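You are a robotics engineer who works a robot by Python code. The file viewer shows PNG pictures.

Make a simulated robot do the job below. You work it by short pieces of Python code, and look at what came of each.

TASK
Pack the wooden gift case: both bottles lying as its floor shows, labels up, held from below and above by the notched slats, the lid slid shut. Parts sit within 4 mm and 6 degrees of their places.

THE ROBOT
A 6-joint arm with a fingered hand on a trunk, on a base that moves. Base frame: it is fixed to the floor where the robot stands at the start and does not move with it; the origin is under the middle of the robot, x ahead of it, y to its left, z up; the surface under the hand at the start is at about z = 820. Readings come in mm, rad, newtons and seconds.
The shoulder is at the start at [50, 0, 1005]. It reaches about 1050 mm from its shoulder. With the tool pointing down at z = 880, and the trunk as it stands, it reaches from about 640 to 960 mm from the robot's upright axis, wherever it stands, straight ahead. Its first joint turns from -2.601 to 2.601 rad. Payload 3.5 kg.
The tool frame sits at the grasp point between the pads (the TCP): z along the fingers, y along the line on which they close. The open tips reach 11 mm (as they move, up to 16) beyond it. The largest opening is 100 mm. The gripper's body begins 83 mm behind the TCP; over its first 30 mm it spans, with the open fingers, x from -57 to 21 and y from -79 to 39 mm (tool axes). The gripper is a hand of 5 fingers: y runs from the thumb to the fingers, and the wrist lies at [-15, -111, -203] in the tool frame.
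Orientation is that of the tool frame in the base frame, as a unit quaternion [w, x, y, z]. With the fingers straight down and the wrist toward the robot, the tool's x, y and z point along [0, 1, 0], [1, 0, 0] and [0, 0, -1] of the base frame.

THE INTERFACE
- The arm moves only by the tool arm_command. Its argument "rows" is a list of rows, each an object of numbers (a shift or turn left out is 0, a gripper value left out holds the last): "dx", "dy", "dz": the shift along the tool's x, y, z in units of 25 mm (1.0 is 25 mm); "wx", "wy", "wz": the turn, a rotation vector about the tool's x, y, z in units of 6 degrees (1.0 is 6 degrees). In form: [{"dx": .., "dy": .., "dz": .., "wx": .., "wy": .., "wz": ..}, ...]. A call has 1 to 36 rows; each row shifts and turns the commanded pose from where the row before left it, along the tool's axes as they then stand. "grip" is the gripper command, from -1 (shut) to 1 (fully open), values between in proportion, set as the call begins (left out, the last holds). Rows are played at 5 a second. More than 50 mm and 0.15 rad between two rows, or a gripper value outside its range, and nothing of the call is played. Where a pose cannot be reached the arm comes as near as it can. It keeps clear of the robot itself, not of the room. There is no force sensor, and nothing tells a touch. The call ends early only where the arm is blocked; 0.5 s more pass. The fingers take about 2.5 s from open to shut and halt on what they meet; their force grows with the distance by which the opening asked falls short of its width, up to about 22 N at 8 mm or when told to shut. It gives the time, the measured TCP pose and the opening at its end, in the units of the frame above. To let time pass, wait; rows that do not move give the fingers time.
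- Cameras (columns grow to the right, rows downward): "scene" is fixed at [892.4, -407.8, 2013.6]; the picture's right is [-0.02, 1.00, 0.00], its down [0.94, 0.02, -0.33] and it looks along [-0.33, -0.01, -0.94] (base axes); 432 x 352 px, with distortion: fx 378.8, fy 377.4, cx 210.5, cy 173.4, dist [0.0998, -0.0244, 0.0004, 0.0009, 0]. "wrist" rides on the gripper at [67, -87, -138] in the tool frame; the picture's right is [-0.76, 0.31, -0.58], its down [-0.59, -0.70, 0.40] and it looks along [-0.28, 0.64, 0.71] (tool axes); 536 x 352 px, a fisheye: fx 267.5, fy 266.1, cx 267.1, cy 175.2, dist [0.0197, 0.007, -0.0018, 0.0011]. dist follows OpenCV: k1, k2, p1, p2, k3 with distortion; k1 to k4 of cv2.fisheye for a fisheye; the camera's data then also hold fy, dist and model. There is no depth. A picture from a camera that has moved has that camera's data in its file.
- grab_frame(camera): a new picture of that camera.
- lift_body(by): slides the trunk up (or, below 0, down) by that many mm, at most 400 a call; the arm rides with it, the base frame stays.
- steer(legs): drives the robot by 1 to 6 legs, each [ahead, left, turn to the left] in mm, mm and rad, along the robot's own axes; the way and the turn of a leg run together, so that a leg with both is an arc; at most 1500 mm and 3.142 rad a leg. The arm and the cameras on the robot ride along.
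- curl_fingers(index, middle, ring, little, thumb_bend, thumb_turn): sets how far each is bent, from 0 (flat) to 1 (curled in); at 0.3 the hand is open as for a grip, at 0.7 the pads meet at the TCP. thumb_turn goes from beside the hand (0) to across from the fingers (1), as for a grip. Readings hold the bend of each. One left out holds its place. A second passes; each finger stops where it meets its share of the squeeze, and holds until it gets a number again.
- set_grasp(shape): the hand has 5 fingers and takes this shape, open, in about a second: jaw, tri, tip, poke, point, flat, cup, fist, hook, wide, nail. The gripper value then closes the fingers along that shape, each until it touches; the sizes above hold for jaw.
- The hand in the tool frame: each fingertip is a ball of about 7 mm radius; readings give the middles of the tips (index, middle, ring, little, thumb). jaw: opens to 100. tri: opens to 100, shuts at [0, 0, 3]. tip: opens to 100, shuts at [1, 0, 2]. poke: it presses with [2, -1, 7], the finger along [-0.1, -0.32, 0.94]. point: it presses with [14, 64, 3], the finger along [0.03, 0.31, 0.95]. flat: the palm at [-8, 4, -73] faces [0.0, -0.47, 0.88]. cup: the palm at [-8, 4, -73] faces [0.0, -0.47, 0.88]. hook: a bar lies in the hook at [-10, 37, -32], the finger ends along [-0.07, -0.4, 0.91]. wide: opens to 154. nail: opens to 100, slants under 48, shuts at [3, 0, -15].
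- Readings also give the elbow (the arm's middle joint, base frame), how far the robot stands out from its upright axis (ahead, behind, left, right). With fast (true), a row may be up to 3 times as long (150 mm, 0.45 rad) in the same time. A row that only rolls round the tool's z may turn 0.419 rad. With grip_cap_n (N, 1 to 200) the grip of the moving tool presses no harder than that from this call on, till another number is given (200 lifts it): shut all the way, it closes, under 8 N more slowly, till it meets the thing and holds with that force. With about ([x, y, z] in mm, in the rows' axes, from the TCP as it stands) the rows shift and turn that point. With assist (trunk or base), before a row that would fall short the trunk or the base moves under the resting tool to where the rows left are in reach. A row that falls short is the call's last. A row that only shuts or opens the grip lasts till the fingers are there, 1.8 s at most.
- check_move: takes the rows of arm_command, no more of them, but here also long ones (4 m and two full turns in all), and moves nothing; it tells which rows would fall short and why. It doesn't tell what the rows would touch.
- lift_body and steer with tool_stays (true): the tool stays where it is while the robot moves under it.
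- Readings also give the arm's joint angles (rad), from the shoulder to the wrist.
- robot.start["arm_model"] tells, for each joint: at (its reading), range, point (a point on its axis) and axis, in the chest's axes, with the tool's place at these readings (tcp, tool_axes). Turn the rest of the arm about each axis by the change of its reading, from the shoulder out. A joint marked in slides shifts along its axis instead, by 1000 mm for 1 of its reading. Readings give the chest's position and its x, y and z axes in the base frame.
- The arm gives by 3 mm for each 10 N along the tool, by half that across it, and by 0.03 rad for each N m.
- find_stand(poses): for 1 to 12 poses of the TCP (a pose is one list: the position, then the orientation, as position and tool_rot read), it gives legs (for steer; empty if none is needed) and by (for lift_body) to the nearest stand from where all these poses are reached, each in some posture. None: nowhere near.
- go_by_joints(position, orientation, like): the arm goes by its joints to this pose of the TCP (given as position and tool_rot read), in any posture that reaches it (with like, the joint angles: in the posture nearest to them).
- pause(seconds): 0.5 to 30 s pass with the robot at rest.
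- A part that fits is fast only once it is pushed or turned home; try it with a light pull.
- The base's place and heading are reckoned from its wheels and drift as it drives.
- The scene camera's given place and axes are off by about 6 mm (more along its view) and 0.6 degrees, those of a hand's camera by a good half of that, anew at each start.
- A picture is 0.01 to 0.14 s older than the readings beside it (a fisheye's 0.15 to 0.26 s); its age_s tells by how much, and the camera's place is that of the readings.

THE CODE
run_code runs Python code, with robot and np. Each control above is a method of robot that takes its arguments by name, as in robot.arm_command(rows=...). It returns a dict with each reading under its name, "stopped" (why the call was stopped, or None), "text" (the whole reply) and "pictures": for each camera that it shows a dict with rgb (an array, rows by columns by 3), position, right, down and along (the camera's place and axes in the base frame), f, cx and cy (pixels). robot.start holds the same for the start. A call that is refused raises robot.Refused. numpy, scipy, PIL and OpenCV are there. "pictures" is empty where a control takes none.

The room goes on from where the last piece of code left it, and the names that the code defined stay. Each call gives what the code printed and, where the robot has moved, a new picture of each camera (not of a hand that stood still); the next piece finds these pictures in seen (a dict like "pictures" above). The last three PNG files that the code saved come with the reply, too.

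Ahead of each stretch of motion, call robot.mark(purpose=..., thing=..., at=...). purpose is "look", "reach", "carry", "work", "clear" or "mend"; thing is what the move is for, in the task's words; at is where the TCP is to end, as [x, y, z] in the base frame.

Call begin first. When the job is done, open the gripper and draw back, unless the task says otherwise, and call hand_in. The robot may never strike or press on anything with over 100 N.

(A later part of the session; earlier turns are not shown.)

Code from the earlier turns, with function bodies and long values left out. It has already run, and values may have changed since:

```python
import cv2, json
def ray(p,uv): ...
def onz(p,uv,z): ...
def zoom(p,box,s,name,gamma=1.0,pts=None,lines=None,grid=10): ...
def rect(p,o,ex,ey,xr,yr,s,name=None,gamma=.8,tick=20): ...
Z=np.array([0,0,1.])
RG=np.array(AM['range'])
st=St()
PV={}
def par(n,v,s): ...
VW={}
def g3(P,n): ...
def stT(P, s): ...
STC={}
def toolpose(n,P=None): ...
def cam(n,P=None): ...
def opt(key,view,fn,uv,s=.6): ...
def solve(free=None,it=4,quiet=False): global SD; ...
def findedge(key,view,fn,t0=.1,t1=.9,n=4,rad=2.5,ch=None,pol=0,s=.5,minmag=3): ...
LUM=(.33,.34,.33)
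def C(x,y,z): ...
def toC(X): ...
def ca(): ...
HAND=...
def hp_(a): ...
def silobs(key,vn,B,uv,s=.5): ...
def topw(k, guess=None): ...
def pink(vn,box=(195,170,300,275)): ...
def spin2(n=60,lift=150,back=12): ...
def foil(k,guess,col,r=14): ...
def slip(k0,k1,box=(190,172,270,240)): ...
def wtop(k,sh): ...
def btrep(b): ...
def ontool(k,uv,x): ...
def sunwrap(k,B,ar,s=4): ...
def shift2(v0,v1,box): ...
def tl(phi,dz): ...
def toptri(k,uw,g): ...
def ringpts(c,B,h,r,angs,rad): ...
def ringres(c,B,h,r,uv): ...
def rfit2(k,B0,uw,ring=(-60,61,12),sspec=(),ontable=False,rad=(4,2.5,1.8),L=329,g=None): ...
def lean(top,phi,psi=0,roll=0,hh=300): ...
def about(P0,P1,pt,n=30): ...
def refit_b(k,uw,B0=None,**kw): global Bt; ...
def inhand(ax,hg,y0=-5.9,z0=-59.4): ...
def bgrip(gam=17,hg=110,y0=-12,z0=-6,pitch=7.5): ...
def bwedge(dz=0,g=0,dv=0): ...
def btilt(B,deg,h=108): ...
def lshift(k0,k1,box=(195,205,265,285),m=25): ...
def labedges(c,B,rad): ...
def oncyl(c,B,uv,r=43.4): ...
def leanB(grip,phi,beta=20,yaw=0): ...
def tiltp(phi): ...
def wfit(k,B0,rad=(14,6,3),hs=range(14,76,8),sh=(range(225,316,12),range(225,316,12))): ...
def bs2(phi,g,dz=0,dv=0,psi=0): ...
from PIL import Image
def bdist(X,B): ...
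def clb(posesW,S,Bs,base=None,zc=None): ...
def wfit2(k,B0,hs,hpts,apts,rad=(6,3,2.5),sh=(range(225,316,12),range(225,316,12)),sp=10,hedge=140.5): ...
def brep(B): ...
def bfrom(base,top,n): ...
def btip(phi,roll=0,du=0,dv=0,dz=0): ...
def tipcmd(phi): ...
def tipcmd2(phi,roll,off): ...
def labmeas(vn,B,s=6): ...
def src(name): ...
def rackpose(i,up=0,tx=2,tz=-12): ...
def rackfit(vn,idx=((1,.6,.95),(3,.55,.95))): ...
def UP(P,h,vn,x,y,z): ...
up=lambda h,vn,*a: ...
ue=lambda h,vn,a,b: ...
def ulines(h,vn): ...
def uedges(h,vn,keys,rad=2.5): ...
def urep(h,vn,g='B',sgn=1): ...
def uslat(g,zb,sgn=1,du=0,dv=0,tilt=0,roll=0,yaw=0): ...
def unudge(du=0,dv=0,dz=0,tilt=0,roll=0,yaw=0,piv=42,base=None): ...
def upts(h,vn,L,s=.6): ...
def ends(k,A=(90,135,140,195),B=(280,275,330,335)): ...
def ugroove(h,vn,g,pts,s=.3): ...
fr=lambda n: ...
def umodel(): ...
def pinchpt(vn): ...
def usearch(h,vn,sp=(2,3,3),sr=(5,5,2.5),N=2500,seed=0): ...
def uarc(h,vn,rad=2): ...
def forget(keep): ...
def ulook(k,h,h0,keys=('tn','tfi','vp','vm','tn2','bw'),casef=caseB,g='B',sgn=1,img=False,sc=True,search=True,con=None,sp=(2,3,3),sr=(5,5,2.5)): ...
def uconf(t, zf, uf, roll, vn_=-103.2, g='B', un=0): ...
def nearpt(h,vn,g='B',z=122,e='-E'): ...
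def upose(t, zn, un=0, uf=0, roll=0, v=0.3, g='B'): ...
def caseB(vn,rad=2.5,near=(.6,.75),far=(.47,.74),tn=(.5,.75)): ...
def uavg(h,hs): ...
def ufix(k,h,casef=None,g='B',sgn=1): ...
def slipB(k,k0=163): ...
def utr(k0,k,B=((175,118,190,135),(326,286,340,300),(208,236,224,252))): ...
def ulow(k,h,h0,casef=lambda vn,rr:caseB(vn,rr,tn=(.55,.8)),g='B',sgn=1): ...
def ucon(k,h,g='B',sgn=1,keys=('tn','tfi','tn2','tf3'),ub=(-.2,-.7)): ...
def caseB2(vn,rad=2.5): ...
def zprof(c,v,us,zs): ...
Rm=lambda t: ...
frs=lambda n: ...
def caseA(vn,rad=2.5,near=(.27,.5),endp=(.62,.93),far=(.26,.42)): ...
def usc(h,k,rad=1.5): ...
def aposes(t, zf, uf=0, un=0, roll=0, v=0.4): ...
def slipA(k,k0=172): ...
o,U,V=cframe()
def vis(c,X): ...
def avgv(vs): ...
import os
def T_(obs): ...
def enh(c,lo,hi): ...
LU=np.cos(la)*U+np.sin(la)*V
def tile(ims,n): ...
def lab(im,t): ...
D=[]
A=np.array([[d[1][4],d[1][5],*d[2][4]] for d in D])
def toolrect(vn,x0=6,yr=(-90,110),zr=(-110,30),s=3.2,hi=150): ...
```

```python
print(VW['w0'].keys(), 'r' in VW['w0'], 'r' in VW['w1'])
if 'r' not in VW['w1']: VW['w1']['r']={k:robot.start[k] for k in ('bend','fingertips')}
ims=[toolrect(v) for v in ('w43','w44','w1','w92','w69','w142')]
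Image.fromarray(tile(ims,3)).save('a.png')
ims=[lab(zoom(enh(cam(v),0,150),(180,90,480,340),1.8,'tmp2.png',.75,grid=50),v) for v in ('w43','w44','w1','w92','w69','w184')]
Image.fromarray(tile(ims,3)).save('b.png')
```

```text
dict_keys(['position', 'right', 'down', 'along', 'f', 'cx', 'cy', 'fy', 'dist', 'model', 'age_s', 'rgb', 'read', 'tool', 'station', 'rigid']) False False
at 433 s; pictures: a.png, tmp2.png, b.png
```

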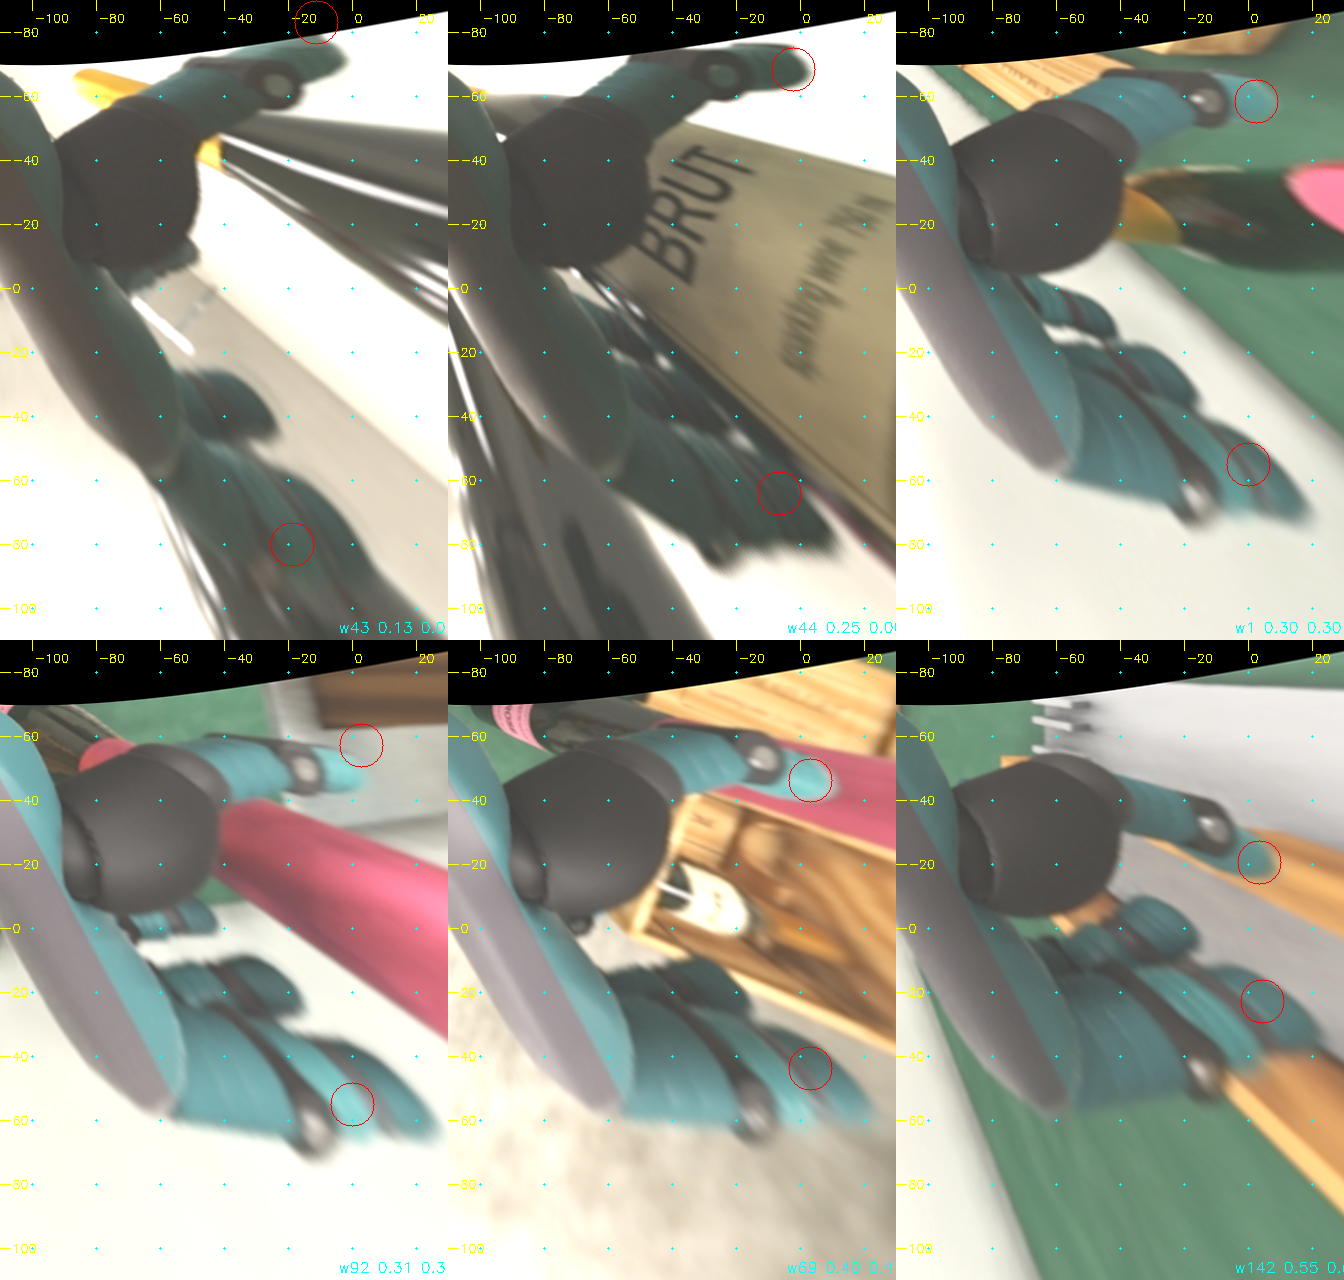

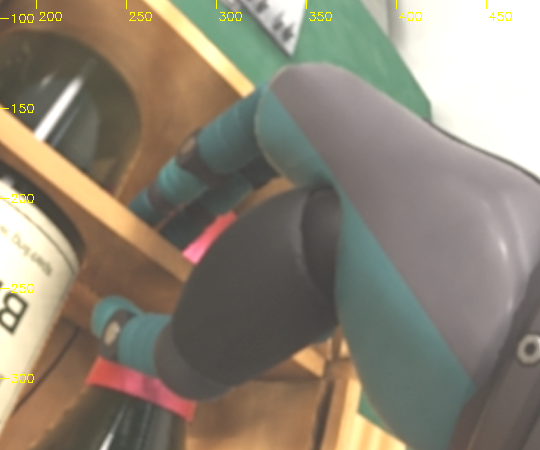

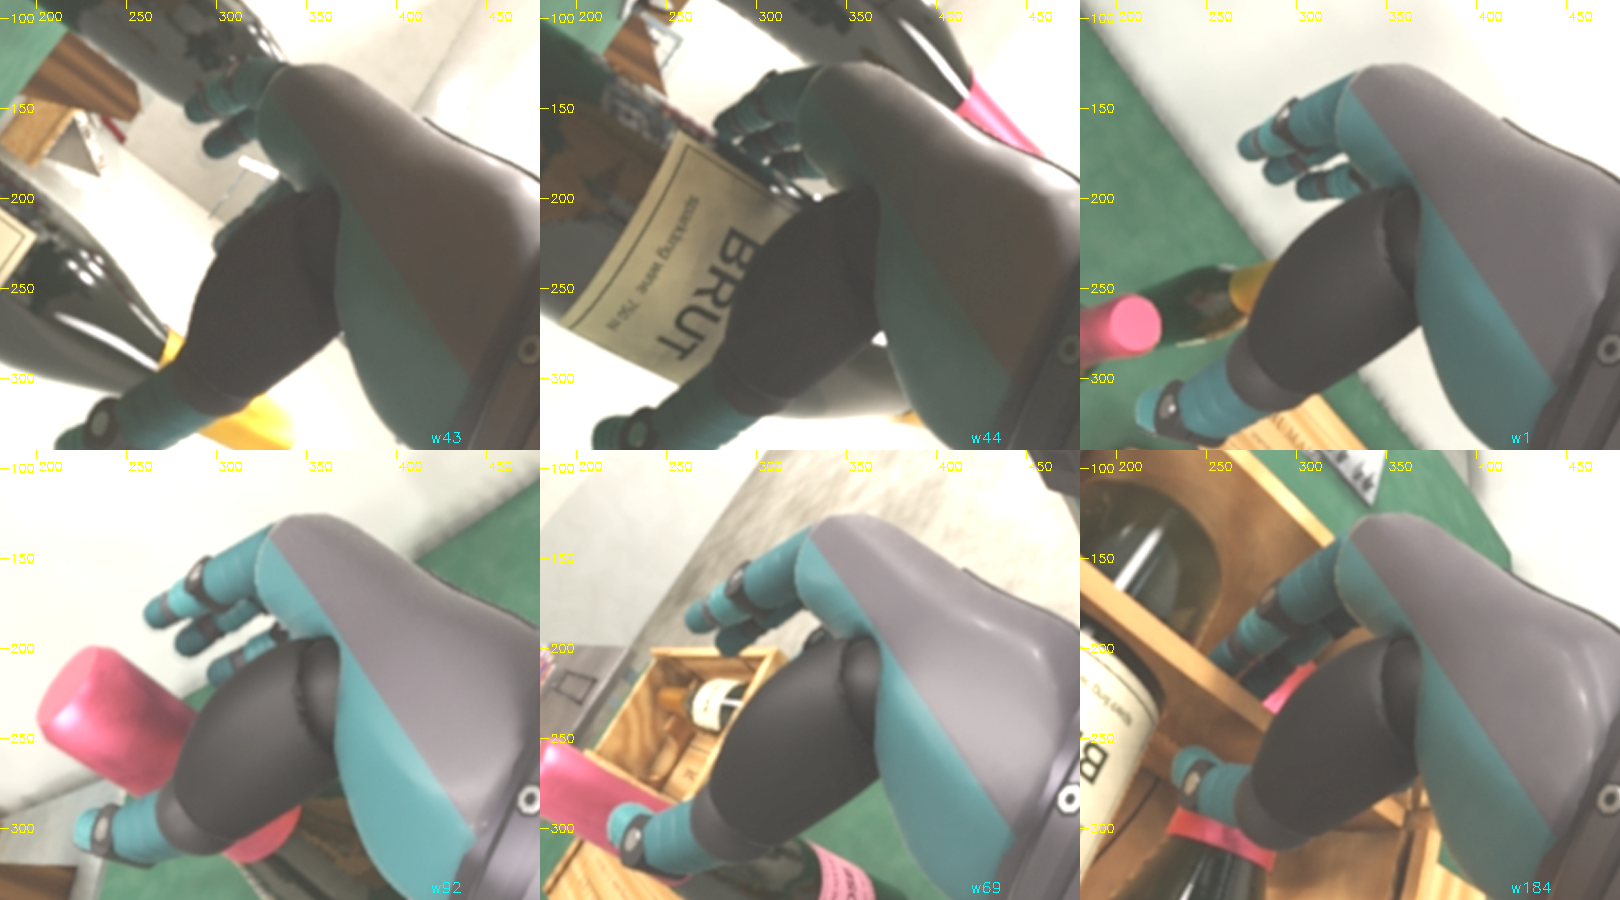

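```python
ims=[]
for v in ('w44','w1','w92','w69','w142','w183'):
    c=cam(v); tp,tR=toolpose(v); t=np.array(VW[v]['r']['fingertips'])
    ims.append(lab(zoom(enh(c,0,140),(240,110,360,230),4.5,'tmp2.png',.75,grid=10,pts=tp+t[:4]@tR.T),'%s %.2f'%(v,VW[v]['r']['bend'][0])))
Image.fromarray(tile(ims,3)).save('a.png')
ims=[]
for v in ('w44','w1','w69','w142','w184','w183'):
    c=cam(v); tp,tR=toolpose(v); t=np.array(VW[v]['r']['fingertips'])
    ims.append(lab(zoom(enh(c,0,140),(200,230,320,350),4.5,'tmp2.png',.75,grid=10,pts=tp+t[4:]@tR.T),'%s %.2f'%(v,VW[v]['r']['bend'][4])))
Image.fromarray(tile(ims,3)).save('b.png'); os.remove('tmp2.png')
```

```text
at 433 s; pictures: a.png, b.png
```

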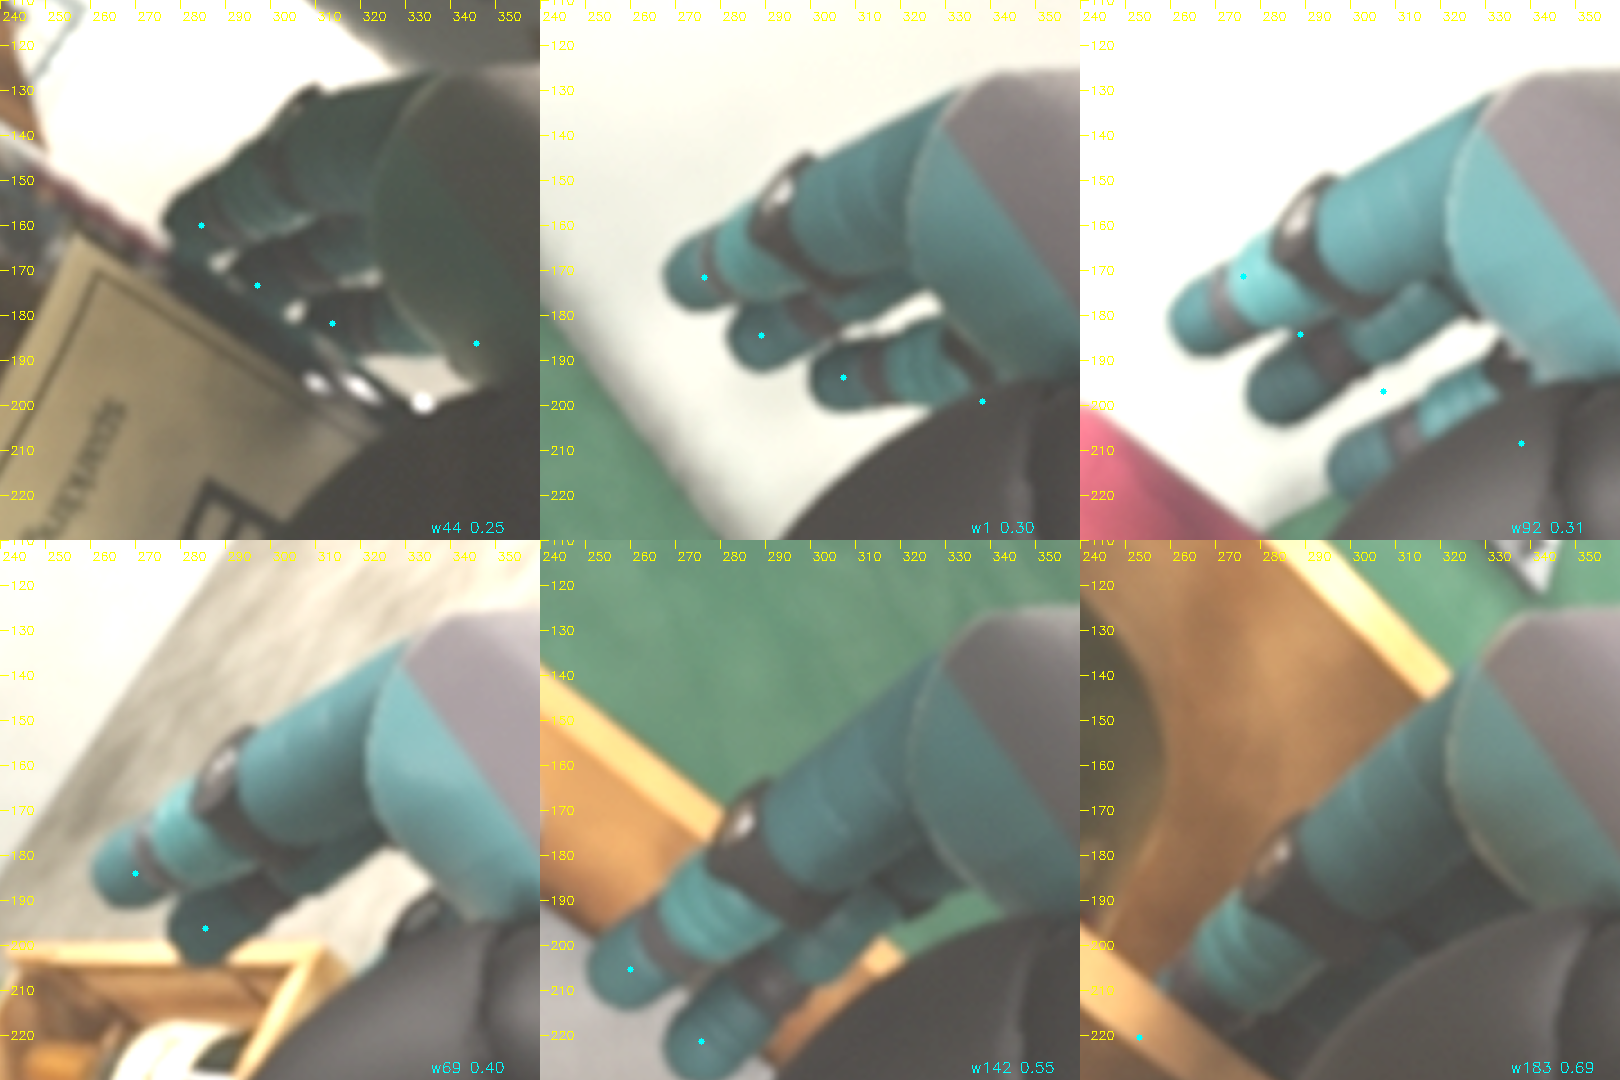

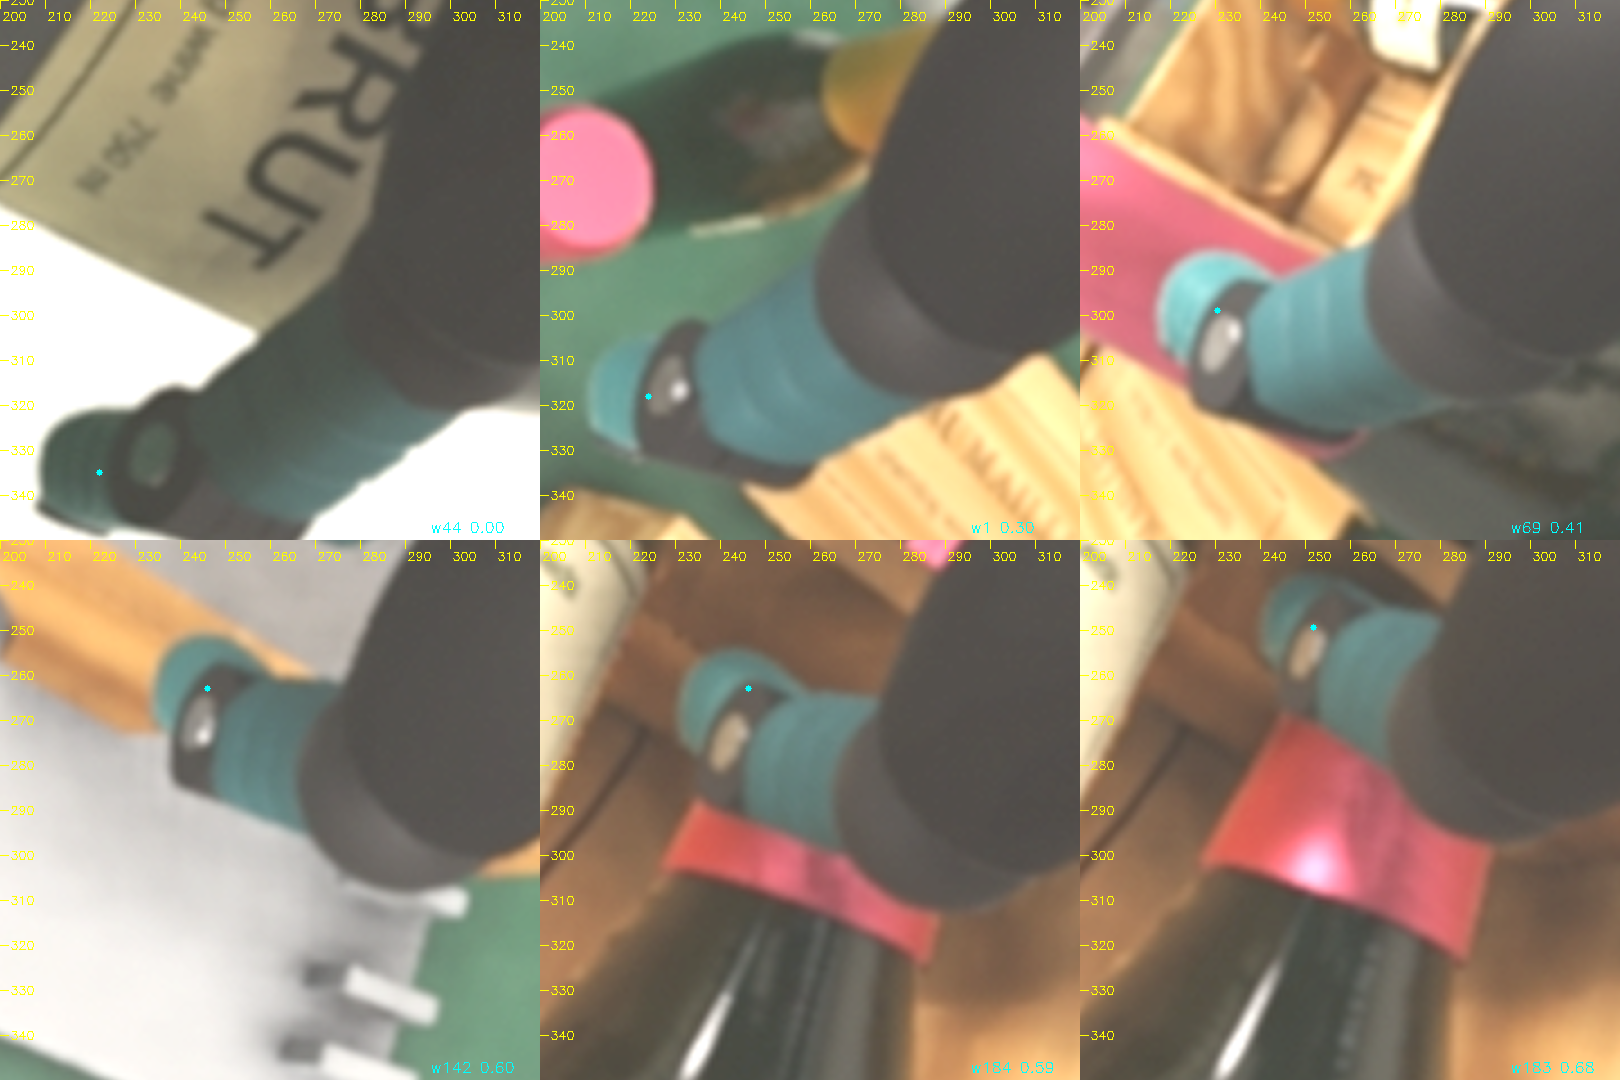

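```python
def ontx(vn,uv,x):
    c=cam(vn); tp,tR=toolpose(vn); o_=(c['position']-tp)@tR; d=ray(c,np.array(uv,float))[0]@tR; return o_+d*(x-o_[0])/d[0]
for v,uv in (('w1',(292,155.5)),('w92',(288,159.5)),('w69',(288,162.5)),('w142',(283.5,174.5)),('w183',(282.5,182.5))):
    print(v,VW[v]['r']['fingertips'][0],[ontx(v,uv,x)[1:].round(1).tolist() for x in (14,16,18)])
for v,uv in (('w44',(234,331)),('w1',(228.5,315.5)),('w69',(231,306)),('w142',(244,271.5)),('w184',(241.5,274.5)),('w183',(250.5,255.5))):
    print(v,VW[v]['r']['fingertips'][4],[ontx(v,uv,x)[1:].round(1).tolist() for x in (8,10,12)])
```

```text
w1 [5.6, 55.2, 0.2] [[44.4, -31.7], [39.8, -35.6], [35.2, -39.6]]
w92 [5.9, 55.1, 0.0] [[42.8, -28.2], [38.2, -32.3], [33.7, -36.4]]
w69 [5.3, 43.8, 3.4] [[38.8, -29.7], [34.4, -33.8], [30.0, -37.8]]
w142 [5.6, 23.1, 4.6] [[27.7, -29.7], [23.7, -33.8], [19.8, -37.8]]
w183 [6.5, 8.7, 3.5] [[19.6, -32.2], [15.9, -36.2], [12.2, -40.1]]
w44 [-0.3, -68.4, -1.9] [[-67.0, -28.1], [-67.5, -31.8], [-67.9, -35.5]]
w1 [0.2, -58.3, 2.8] [[-59.4, -17.0], [-60.1, -21.1], [-60.8, -25.1]]
w69 [0.6, -46.1, 3.3] [[-54.0, -15.7], [-54.9, -19.8], [-55.8, -23.9]]
w142 [-0.2, -20.6, 3.6] [[-33.4, -14.9], [-35.0, -19.0], [-36.6, -23.1]]
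w184 [-0.2, -20.6, 3.3] [[-35.1, -13.4], [-36.6, -17.6], [-38.2, -21.7]]
w183 [0.0, -10.7, 2.6] [[-23.2, -15.1], [-25.1, -19.2], [-27.1, -23.4]]
at 433 s; pictures: none, as the robot has not moved
```

```python
forget(['none'])
ob=C(-219.7,274.8,22.4)
par('l_x',ob[0],8); par('l_y',ob[1],8); par('l_z',ob[2],4); par('l_a',ca()+1.7 if False else np.degrees(np.arctan2(LU[1],LU[0])),2)
par('l_L',355,6); par('l_W',103.5,2); par('l_T',5.2,1); par('l_bw',16,2); par('l_bh',10,2); par('l_bl',96.3,3); par('l_b0',0.3,1)
def lframe(P=None):
    P=PV if P is None else P; a=np.radians(P['l_a']); ex=np.array([np.cos(a),np.sin(a),0]); return g3(P,'l_'),np.c_[ex,np.cross(Z,ex),Z]
def lloc(P,x,y,z):
    d={k:P['l_'+k] for k in ('L','W','T','bw','bh','bl','b0')}
    return np.array([eval(t,{},d) if isinstance(t,str) else t for t in (x,y,z)],float)
def LP(P,*a): o_,R_=lframe(P); return o_+R_@lloc(P,*a)
print(lframe()[1][:,1]@V)   # lid +y against V
LE={'nt':((0,'W','T'),('L','W','T')),'nb':((0,'W',0),('L','W',0)),'ft':((0,'-W','T'),('L','-W','T')),'fb':((0,'-W',0),('L','-W',0)),
    'Ft':(('L','W','T'),('L','-W','T')),'Fb':(('L','W',0),('L','-W',0)),'Bb':((0,'W',0),(0,'-W',0)),
    'bb':(('b0','bl','T+bh'),('b0','-bl','T+bh')),'bf':(('b0+bw','bl','T+bh'),('b0+bw','-bl','T+bh')),'bfl':(('b0+bw','bl','T'),('b0+bw','-bl','T'))}
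def le(k): a,b=LE[k]; return lambda P:(LP(P,*a),LP(P,*b))
def lp(*a): return lambda P:LP(P,*a)
def lidlines(f=None):
    f=(lambda *a:LP(PV,*a)) if f is None else f
    L=[[f(0,'W',z),f('L','W',z),f('L','-W',z),f(0,'-W',z),f(0,'W',z)] for z in (0,'T')]
    L+=[[f('b0','bl',z),f('b0+bw','bl',z),f('b0+bw','-bl',z),f('b0','-bl',z),f('b0','bl',z)] for z in ('T','T+bh')]
    return L
ims=[]
for v,box,s in (('w62',(280,0,520,200),2.3),('w154',(0,40,160,260),2.1),('w171',(240,230,400,352),3.4),('s184',(30,185,195,315),3.3),('w135',(0,50,130,160),4.2),('w84',(170,270,310,352),3.9)):
    ims.append(lab(zoom(enh(cam(v),0,220),box,s,'a.png',.8,lines=lidlines(),grid=50),v))
Image.fromarray(tile(ims,3)).save('a.png')
```

```text
-0.9995598601193841
at 433 s; pictures: a.png
```

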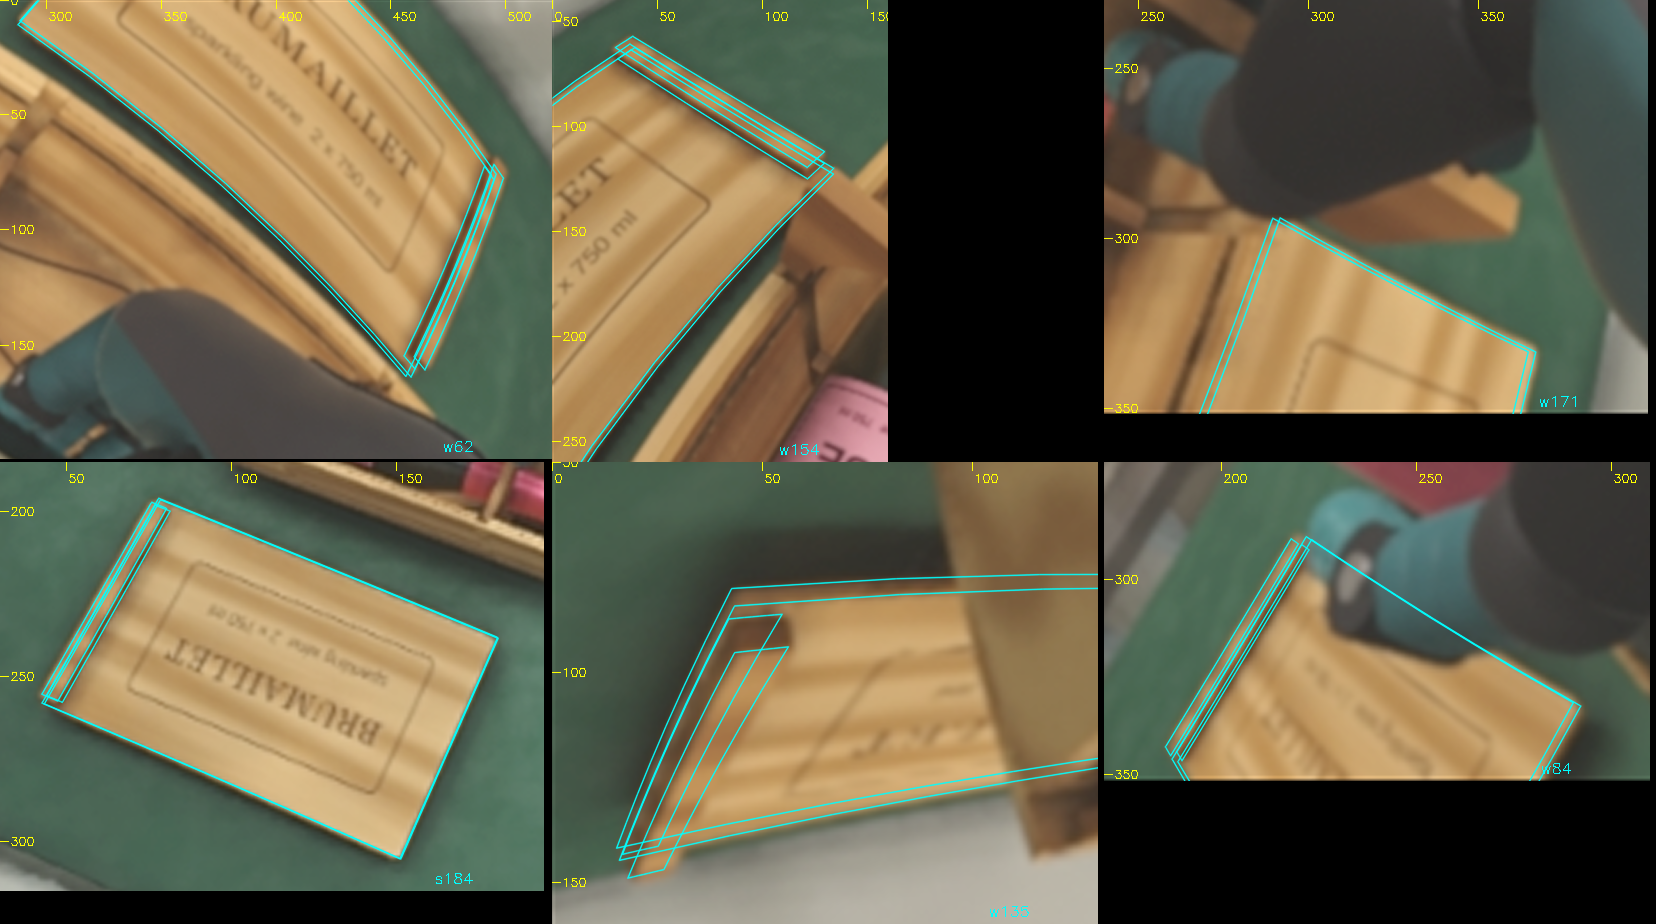

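```python
RG_=(1,-1,0)
def lid_edges(rad):
    n=[]
    def E(v,k,t0,t1,m=5,ch=(1,-.7,0),s=.5): n.append(len(findedge('L'+v+k,v,le(k),t0,t1,m,rad=rad,ch=ch,s=s)))
    for v in ('s184','s171'):
        E(v,'nt',.08,.95,8); E(v,'ft',.08,.95,8); E(v,'Ft',.08,.92); E(v,'bb',.08,.92); 
    for v in ('w154','w155'): E(v,'bb',.08,.92); E(v,'bf',.08,.9,ch=LUM); E(v,'nb',.15,.55); E(v,'ft',.08,.14,2)
    for v in ('w168','w165'): E(v,'bb',.04,.3,3); E(v,'bf',.04,.3,3,ch=LUM); E(v,'nb',.08,.35)
    for v in ('w171','w172'): E(v,'Ft',.3,.92); E(v,'ft',.93,.99,2)
    E('w62','bb',.08,.92,s=.8); E('w62','ft',.08,.4,s=.8); E('w62','nb',.1,.9,s=.8)
    E('w135','nb',.02,.18,3); E('w135','Bb',.08,.7); E('w135','ft',.1,.35,3); E('w134','nb',.02,.12,3); E('w134','Bb',.05,.4,3)
    return n
for v,pts in (('w135',{('b0','bl','T+bh'):(44.3,94.7),('b0+bw','bl','T+bh'):(57.3,94.2),('b0+bw','bl','T'):(56.2,86.6),('b0','bl','T'):(42.7,87.3)}),
              ('w134',{('b0','bl','T+bh'):(52,310),('b0+bw','bl','T+bh'):(62.7,296.3),('b0+bw','bl','T'):(53.2,288.7),('b0','bl','T'):(42.5,302.8),('b0','-bl','T+bh'):(62,333.8)}),
              ('w154',{('b0','bl','T+bh'):(130,113),('b0+bw','bl','T+bh'):(121.5,121),('b0','-bl','T+bh'):(38,57),('b0+bw','-bl','T+bh'):(29.2,63.5)})):
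    for a,uv in pts.items(): opt('Lp'+v+str(a),v,lp(*a),uv,.8)
vs=('w154','w155','w168','w165','w171','w172','w62','w135','w134')
bak=dict(PV)
for rad in (3,2,1.6):
    n=lid_edges(rad); solve(lambda k:k.startswith('l_') or k.startswith(tuple(v+'t' for v in vs)+tuple(v+'w' for v in vs)),quiet=rad>1.7,it=2)
print(n); print({k:(round(PV[k],2),round(SD[k],2)) for k in PV if k.startswith('l_')}); print(toC(lframe()[0]), PV['l_a']-ca()-90, PV['zt'],C(0,0,0))
```

```text
rms 0.52 worst [('Lw155ft', np.float64(1.3)), ("Lpw134('b0', 'bl', 'T+bh')", np.float64(1.3)), ("Lpw134('b0+bw', 'bl', 'T+bh')", np.float64(1.2)), ("Lpw134('b0', 'bl', 'T')", np.float64(1.0)), ("Lpw134('b0+bw', 'bl', 'T')", np.float64(0.9)), ('Ls171bb', np.float64(0.9))]
[8, 8, 5, 5, 8, 8, 5, 5, 5, 5, 5, 2, 5, 5, 5, 2, 3, 3, 5, 3, 3, 5, 5, 2, 5, 1, 5, 5, 5, 3, 5, 3, 3, 3]
{'l_x': (np.float64(669.04), np.float64(0.41)), 'l_y': (np.float64(-878.15), np.float64(0.52)), 'l_z': (np.float64(841.18), np.float64(0.51)), 'l_a': (np.float64(69.09), np.float64(0.1)), 'l_L': (np.float64(355.65), np.float64(0.69)), 'l_W': (np.float64(103.24), np.float64(0.23)), 'l_T': (np.float64(5.52), np.float64(0.41)), 'l_bw': (np.float64(17.7), np.float64(0.27)), 'l_bh': (np.float64(9.88), np.float64(0.43)), 'l_bl': (np.float64(97.52), np.float64(0.64)), 'l_b0': (np.float64(-0.05), np.float64(0.41))}
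[-219.9   276.29   21.72] -1.6590061743815028 819.4563948522501 [ 480.68 -579.46  819.46]
at 433 s; pictures: none, as the robot has not moved
```

```python
for n,c in STC.items():
    Rs,ts=stT(PV,n); print(n,toC(Rs@c+ts)[:2].round(0),end='; ')
print()
c=cam('s184')
print('table corners',toC(onz(c,np.array([[46,86],[0,150],[421,228],[0,294],[108,350.]]),PV['zt'])).round(0))
print('grey leg floor',toC(onz(c,np.array([[27,113],[20,108.]]),0)).round(0))
for z in (600,750,850): print('grey top',z,toC(onz(c,np.array([[10,63],[0,55],[0,80.]]),z)).round(0).tolist())
ims=[lab(zoom(enh(cam(v),0,230),(0,0,536,352),1.5,'a.png',.8,grid=50),v) for v in ('w7','w154','w161','w84')]
Image.fromarray(tile(ims,2)).save('a.png')
zoom(c,(0,0,260,200),5,'b.png',.8,grid=20)
print(st.r['text'])
```

```text
T1 [-240. -500.]; P1 [ 657. -643.]; P2 [ 643. -622.]; I2 [ 195. -663.]; L1 [-276. -508.]; 
table corners [[-521. -159.   -0.]
 [-541.  114.   -0.]
 [ 815. -118.   -0.]
 [-297.  511.   -0.]
 [  63.  538.   -0.]]
grey leg floor [[-1099.  -298.  -819.]
 [-1152.  -312.  -819.]]
grey top 600 [[-864.0, -295.0, -219.0], [-922.0, -315.0, -219.0], [-860.0, -207.0, -219.0]]
grey top 750 [[-740.0, -228.0, -69.0], [-792.0, -246.0, -69.0], [-736.0, -149.0, -69.0]]
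grey top 850 [[-658.0, -184.0, 31.0], [-706.0, -200.0, 31.0], [-654.0, -111.0, 31.0]]
time: 433.4
position: [521.8, -465.1, 916.0]
tool_rot: [0.031, 0.148, 0.988, -0.025]
finger_gap: 26.1
shape: fingers
bend: [0.61, 0.6, 0.99, 1.0, 0.59, 1.0]
fingertips: [[5.6, 19.3, 4.6], [-11.0, 18.7, 3.2], [-23.4, -21.8, -48.6], [-32.7, -19.5, -56.1], [-0.2, -20.6, 3.3]]
joint angles: [0.518, 1.414, 0.0, 0.07, 0.571, -1.14, -1.325]
elbow: [393.8, -577.9, 1135.3]
trunk travel left (down, up): [-705.0, 5.0]
robot x, y, heading: [-82.5, -671.3, 0.662]
stands out: [660.0, 345.0, 310.0, 329.0]
chest position: [-83.1, -672.9, 1209.4]
chest axes: [[0.7887, 0.6147, 0.0008], [-0.6147, 0.7887, -0.0001], [-0.0007, -0.0004, 1.0]]
at 433 s; pictures: a.png, b.png
```

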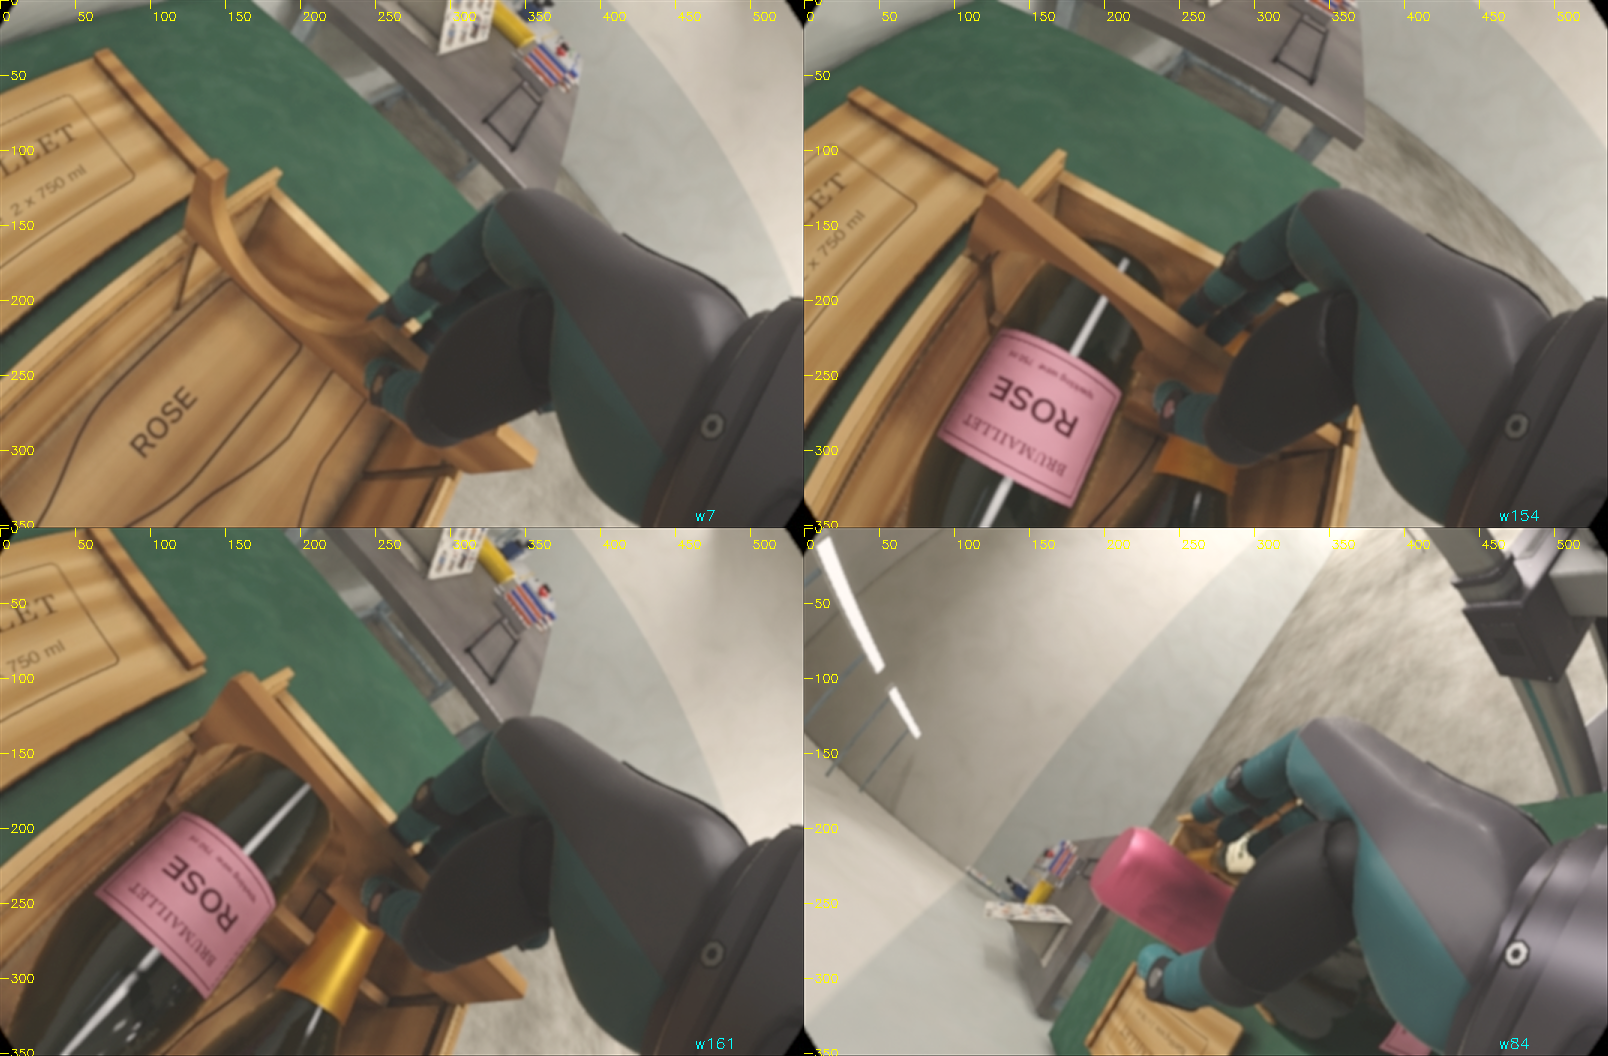

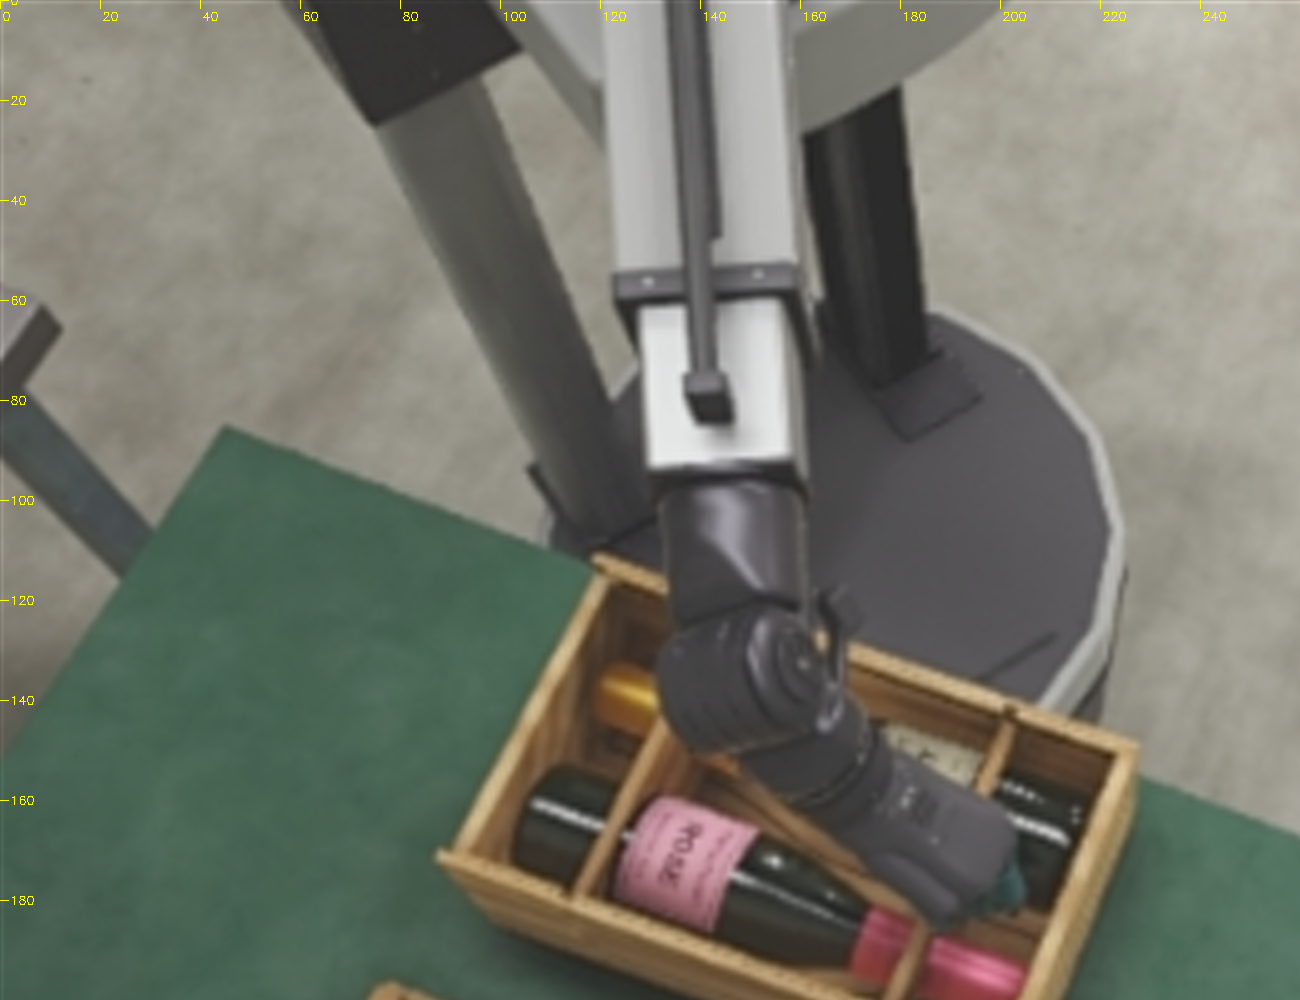

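```python
X=T_([('s184',(8.3,61)),('w154',(373,91))]); zb=X[2]
for v,pts in (('w154',[(325,55),(312,42),(340,12),(250,30),(345,5)]),('w7',[(342,100),(322,80),(293,37),(325,22),(350,45),(370,60),(250,35)]),('w161',[(330,103),(287,33),(316,25),(355,68)])):
    print(v,toC(onz(cam(v),np.array(pts,float),zb)).round(0)[:,:2].tolist())
print(T_([('w7',(293,37)),('w161',(287,33)),('w84',(177,262))]))
```

```text
[-671.7 -188.4   25.1] [array([-0.4,  0.7]), array([1. , 0.5])]
w154 [[-698.0, -31.0], [-733.0, 15.0], [-1272.0, -32.0], [-605.0, 155.0], [-1498.0, -46.0]]
w7 [[-752.0, -73.0], [-749.0, 11.0], [-849.0, 173.0], [-1350.0, 182.0], [-1372.0, 16.0], [-1479.0, -117.0], [-636.0, 231.0]]
w161 [[-764.0, -76.0], [-872.0, 182.0], [-1364.0, 185.0], [-1495.0, -119.0]]
[-833.9  174.    33. ] [array([-0.1, -1.2]), array([-0.3,  1.2]), array([-0.1, -0.1])]
[  370.1  -1424.16   852.47]
at 433 s; pictures: none, as the robot has not moved
```

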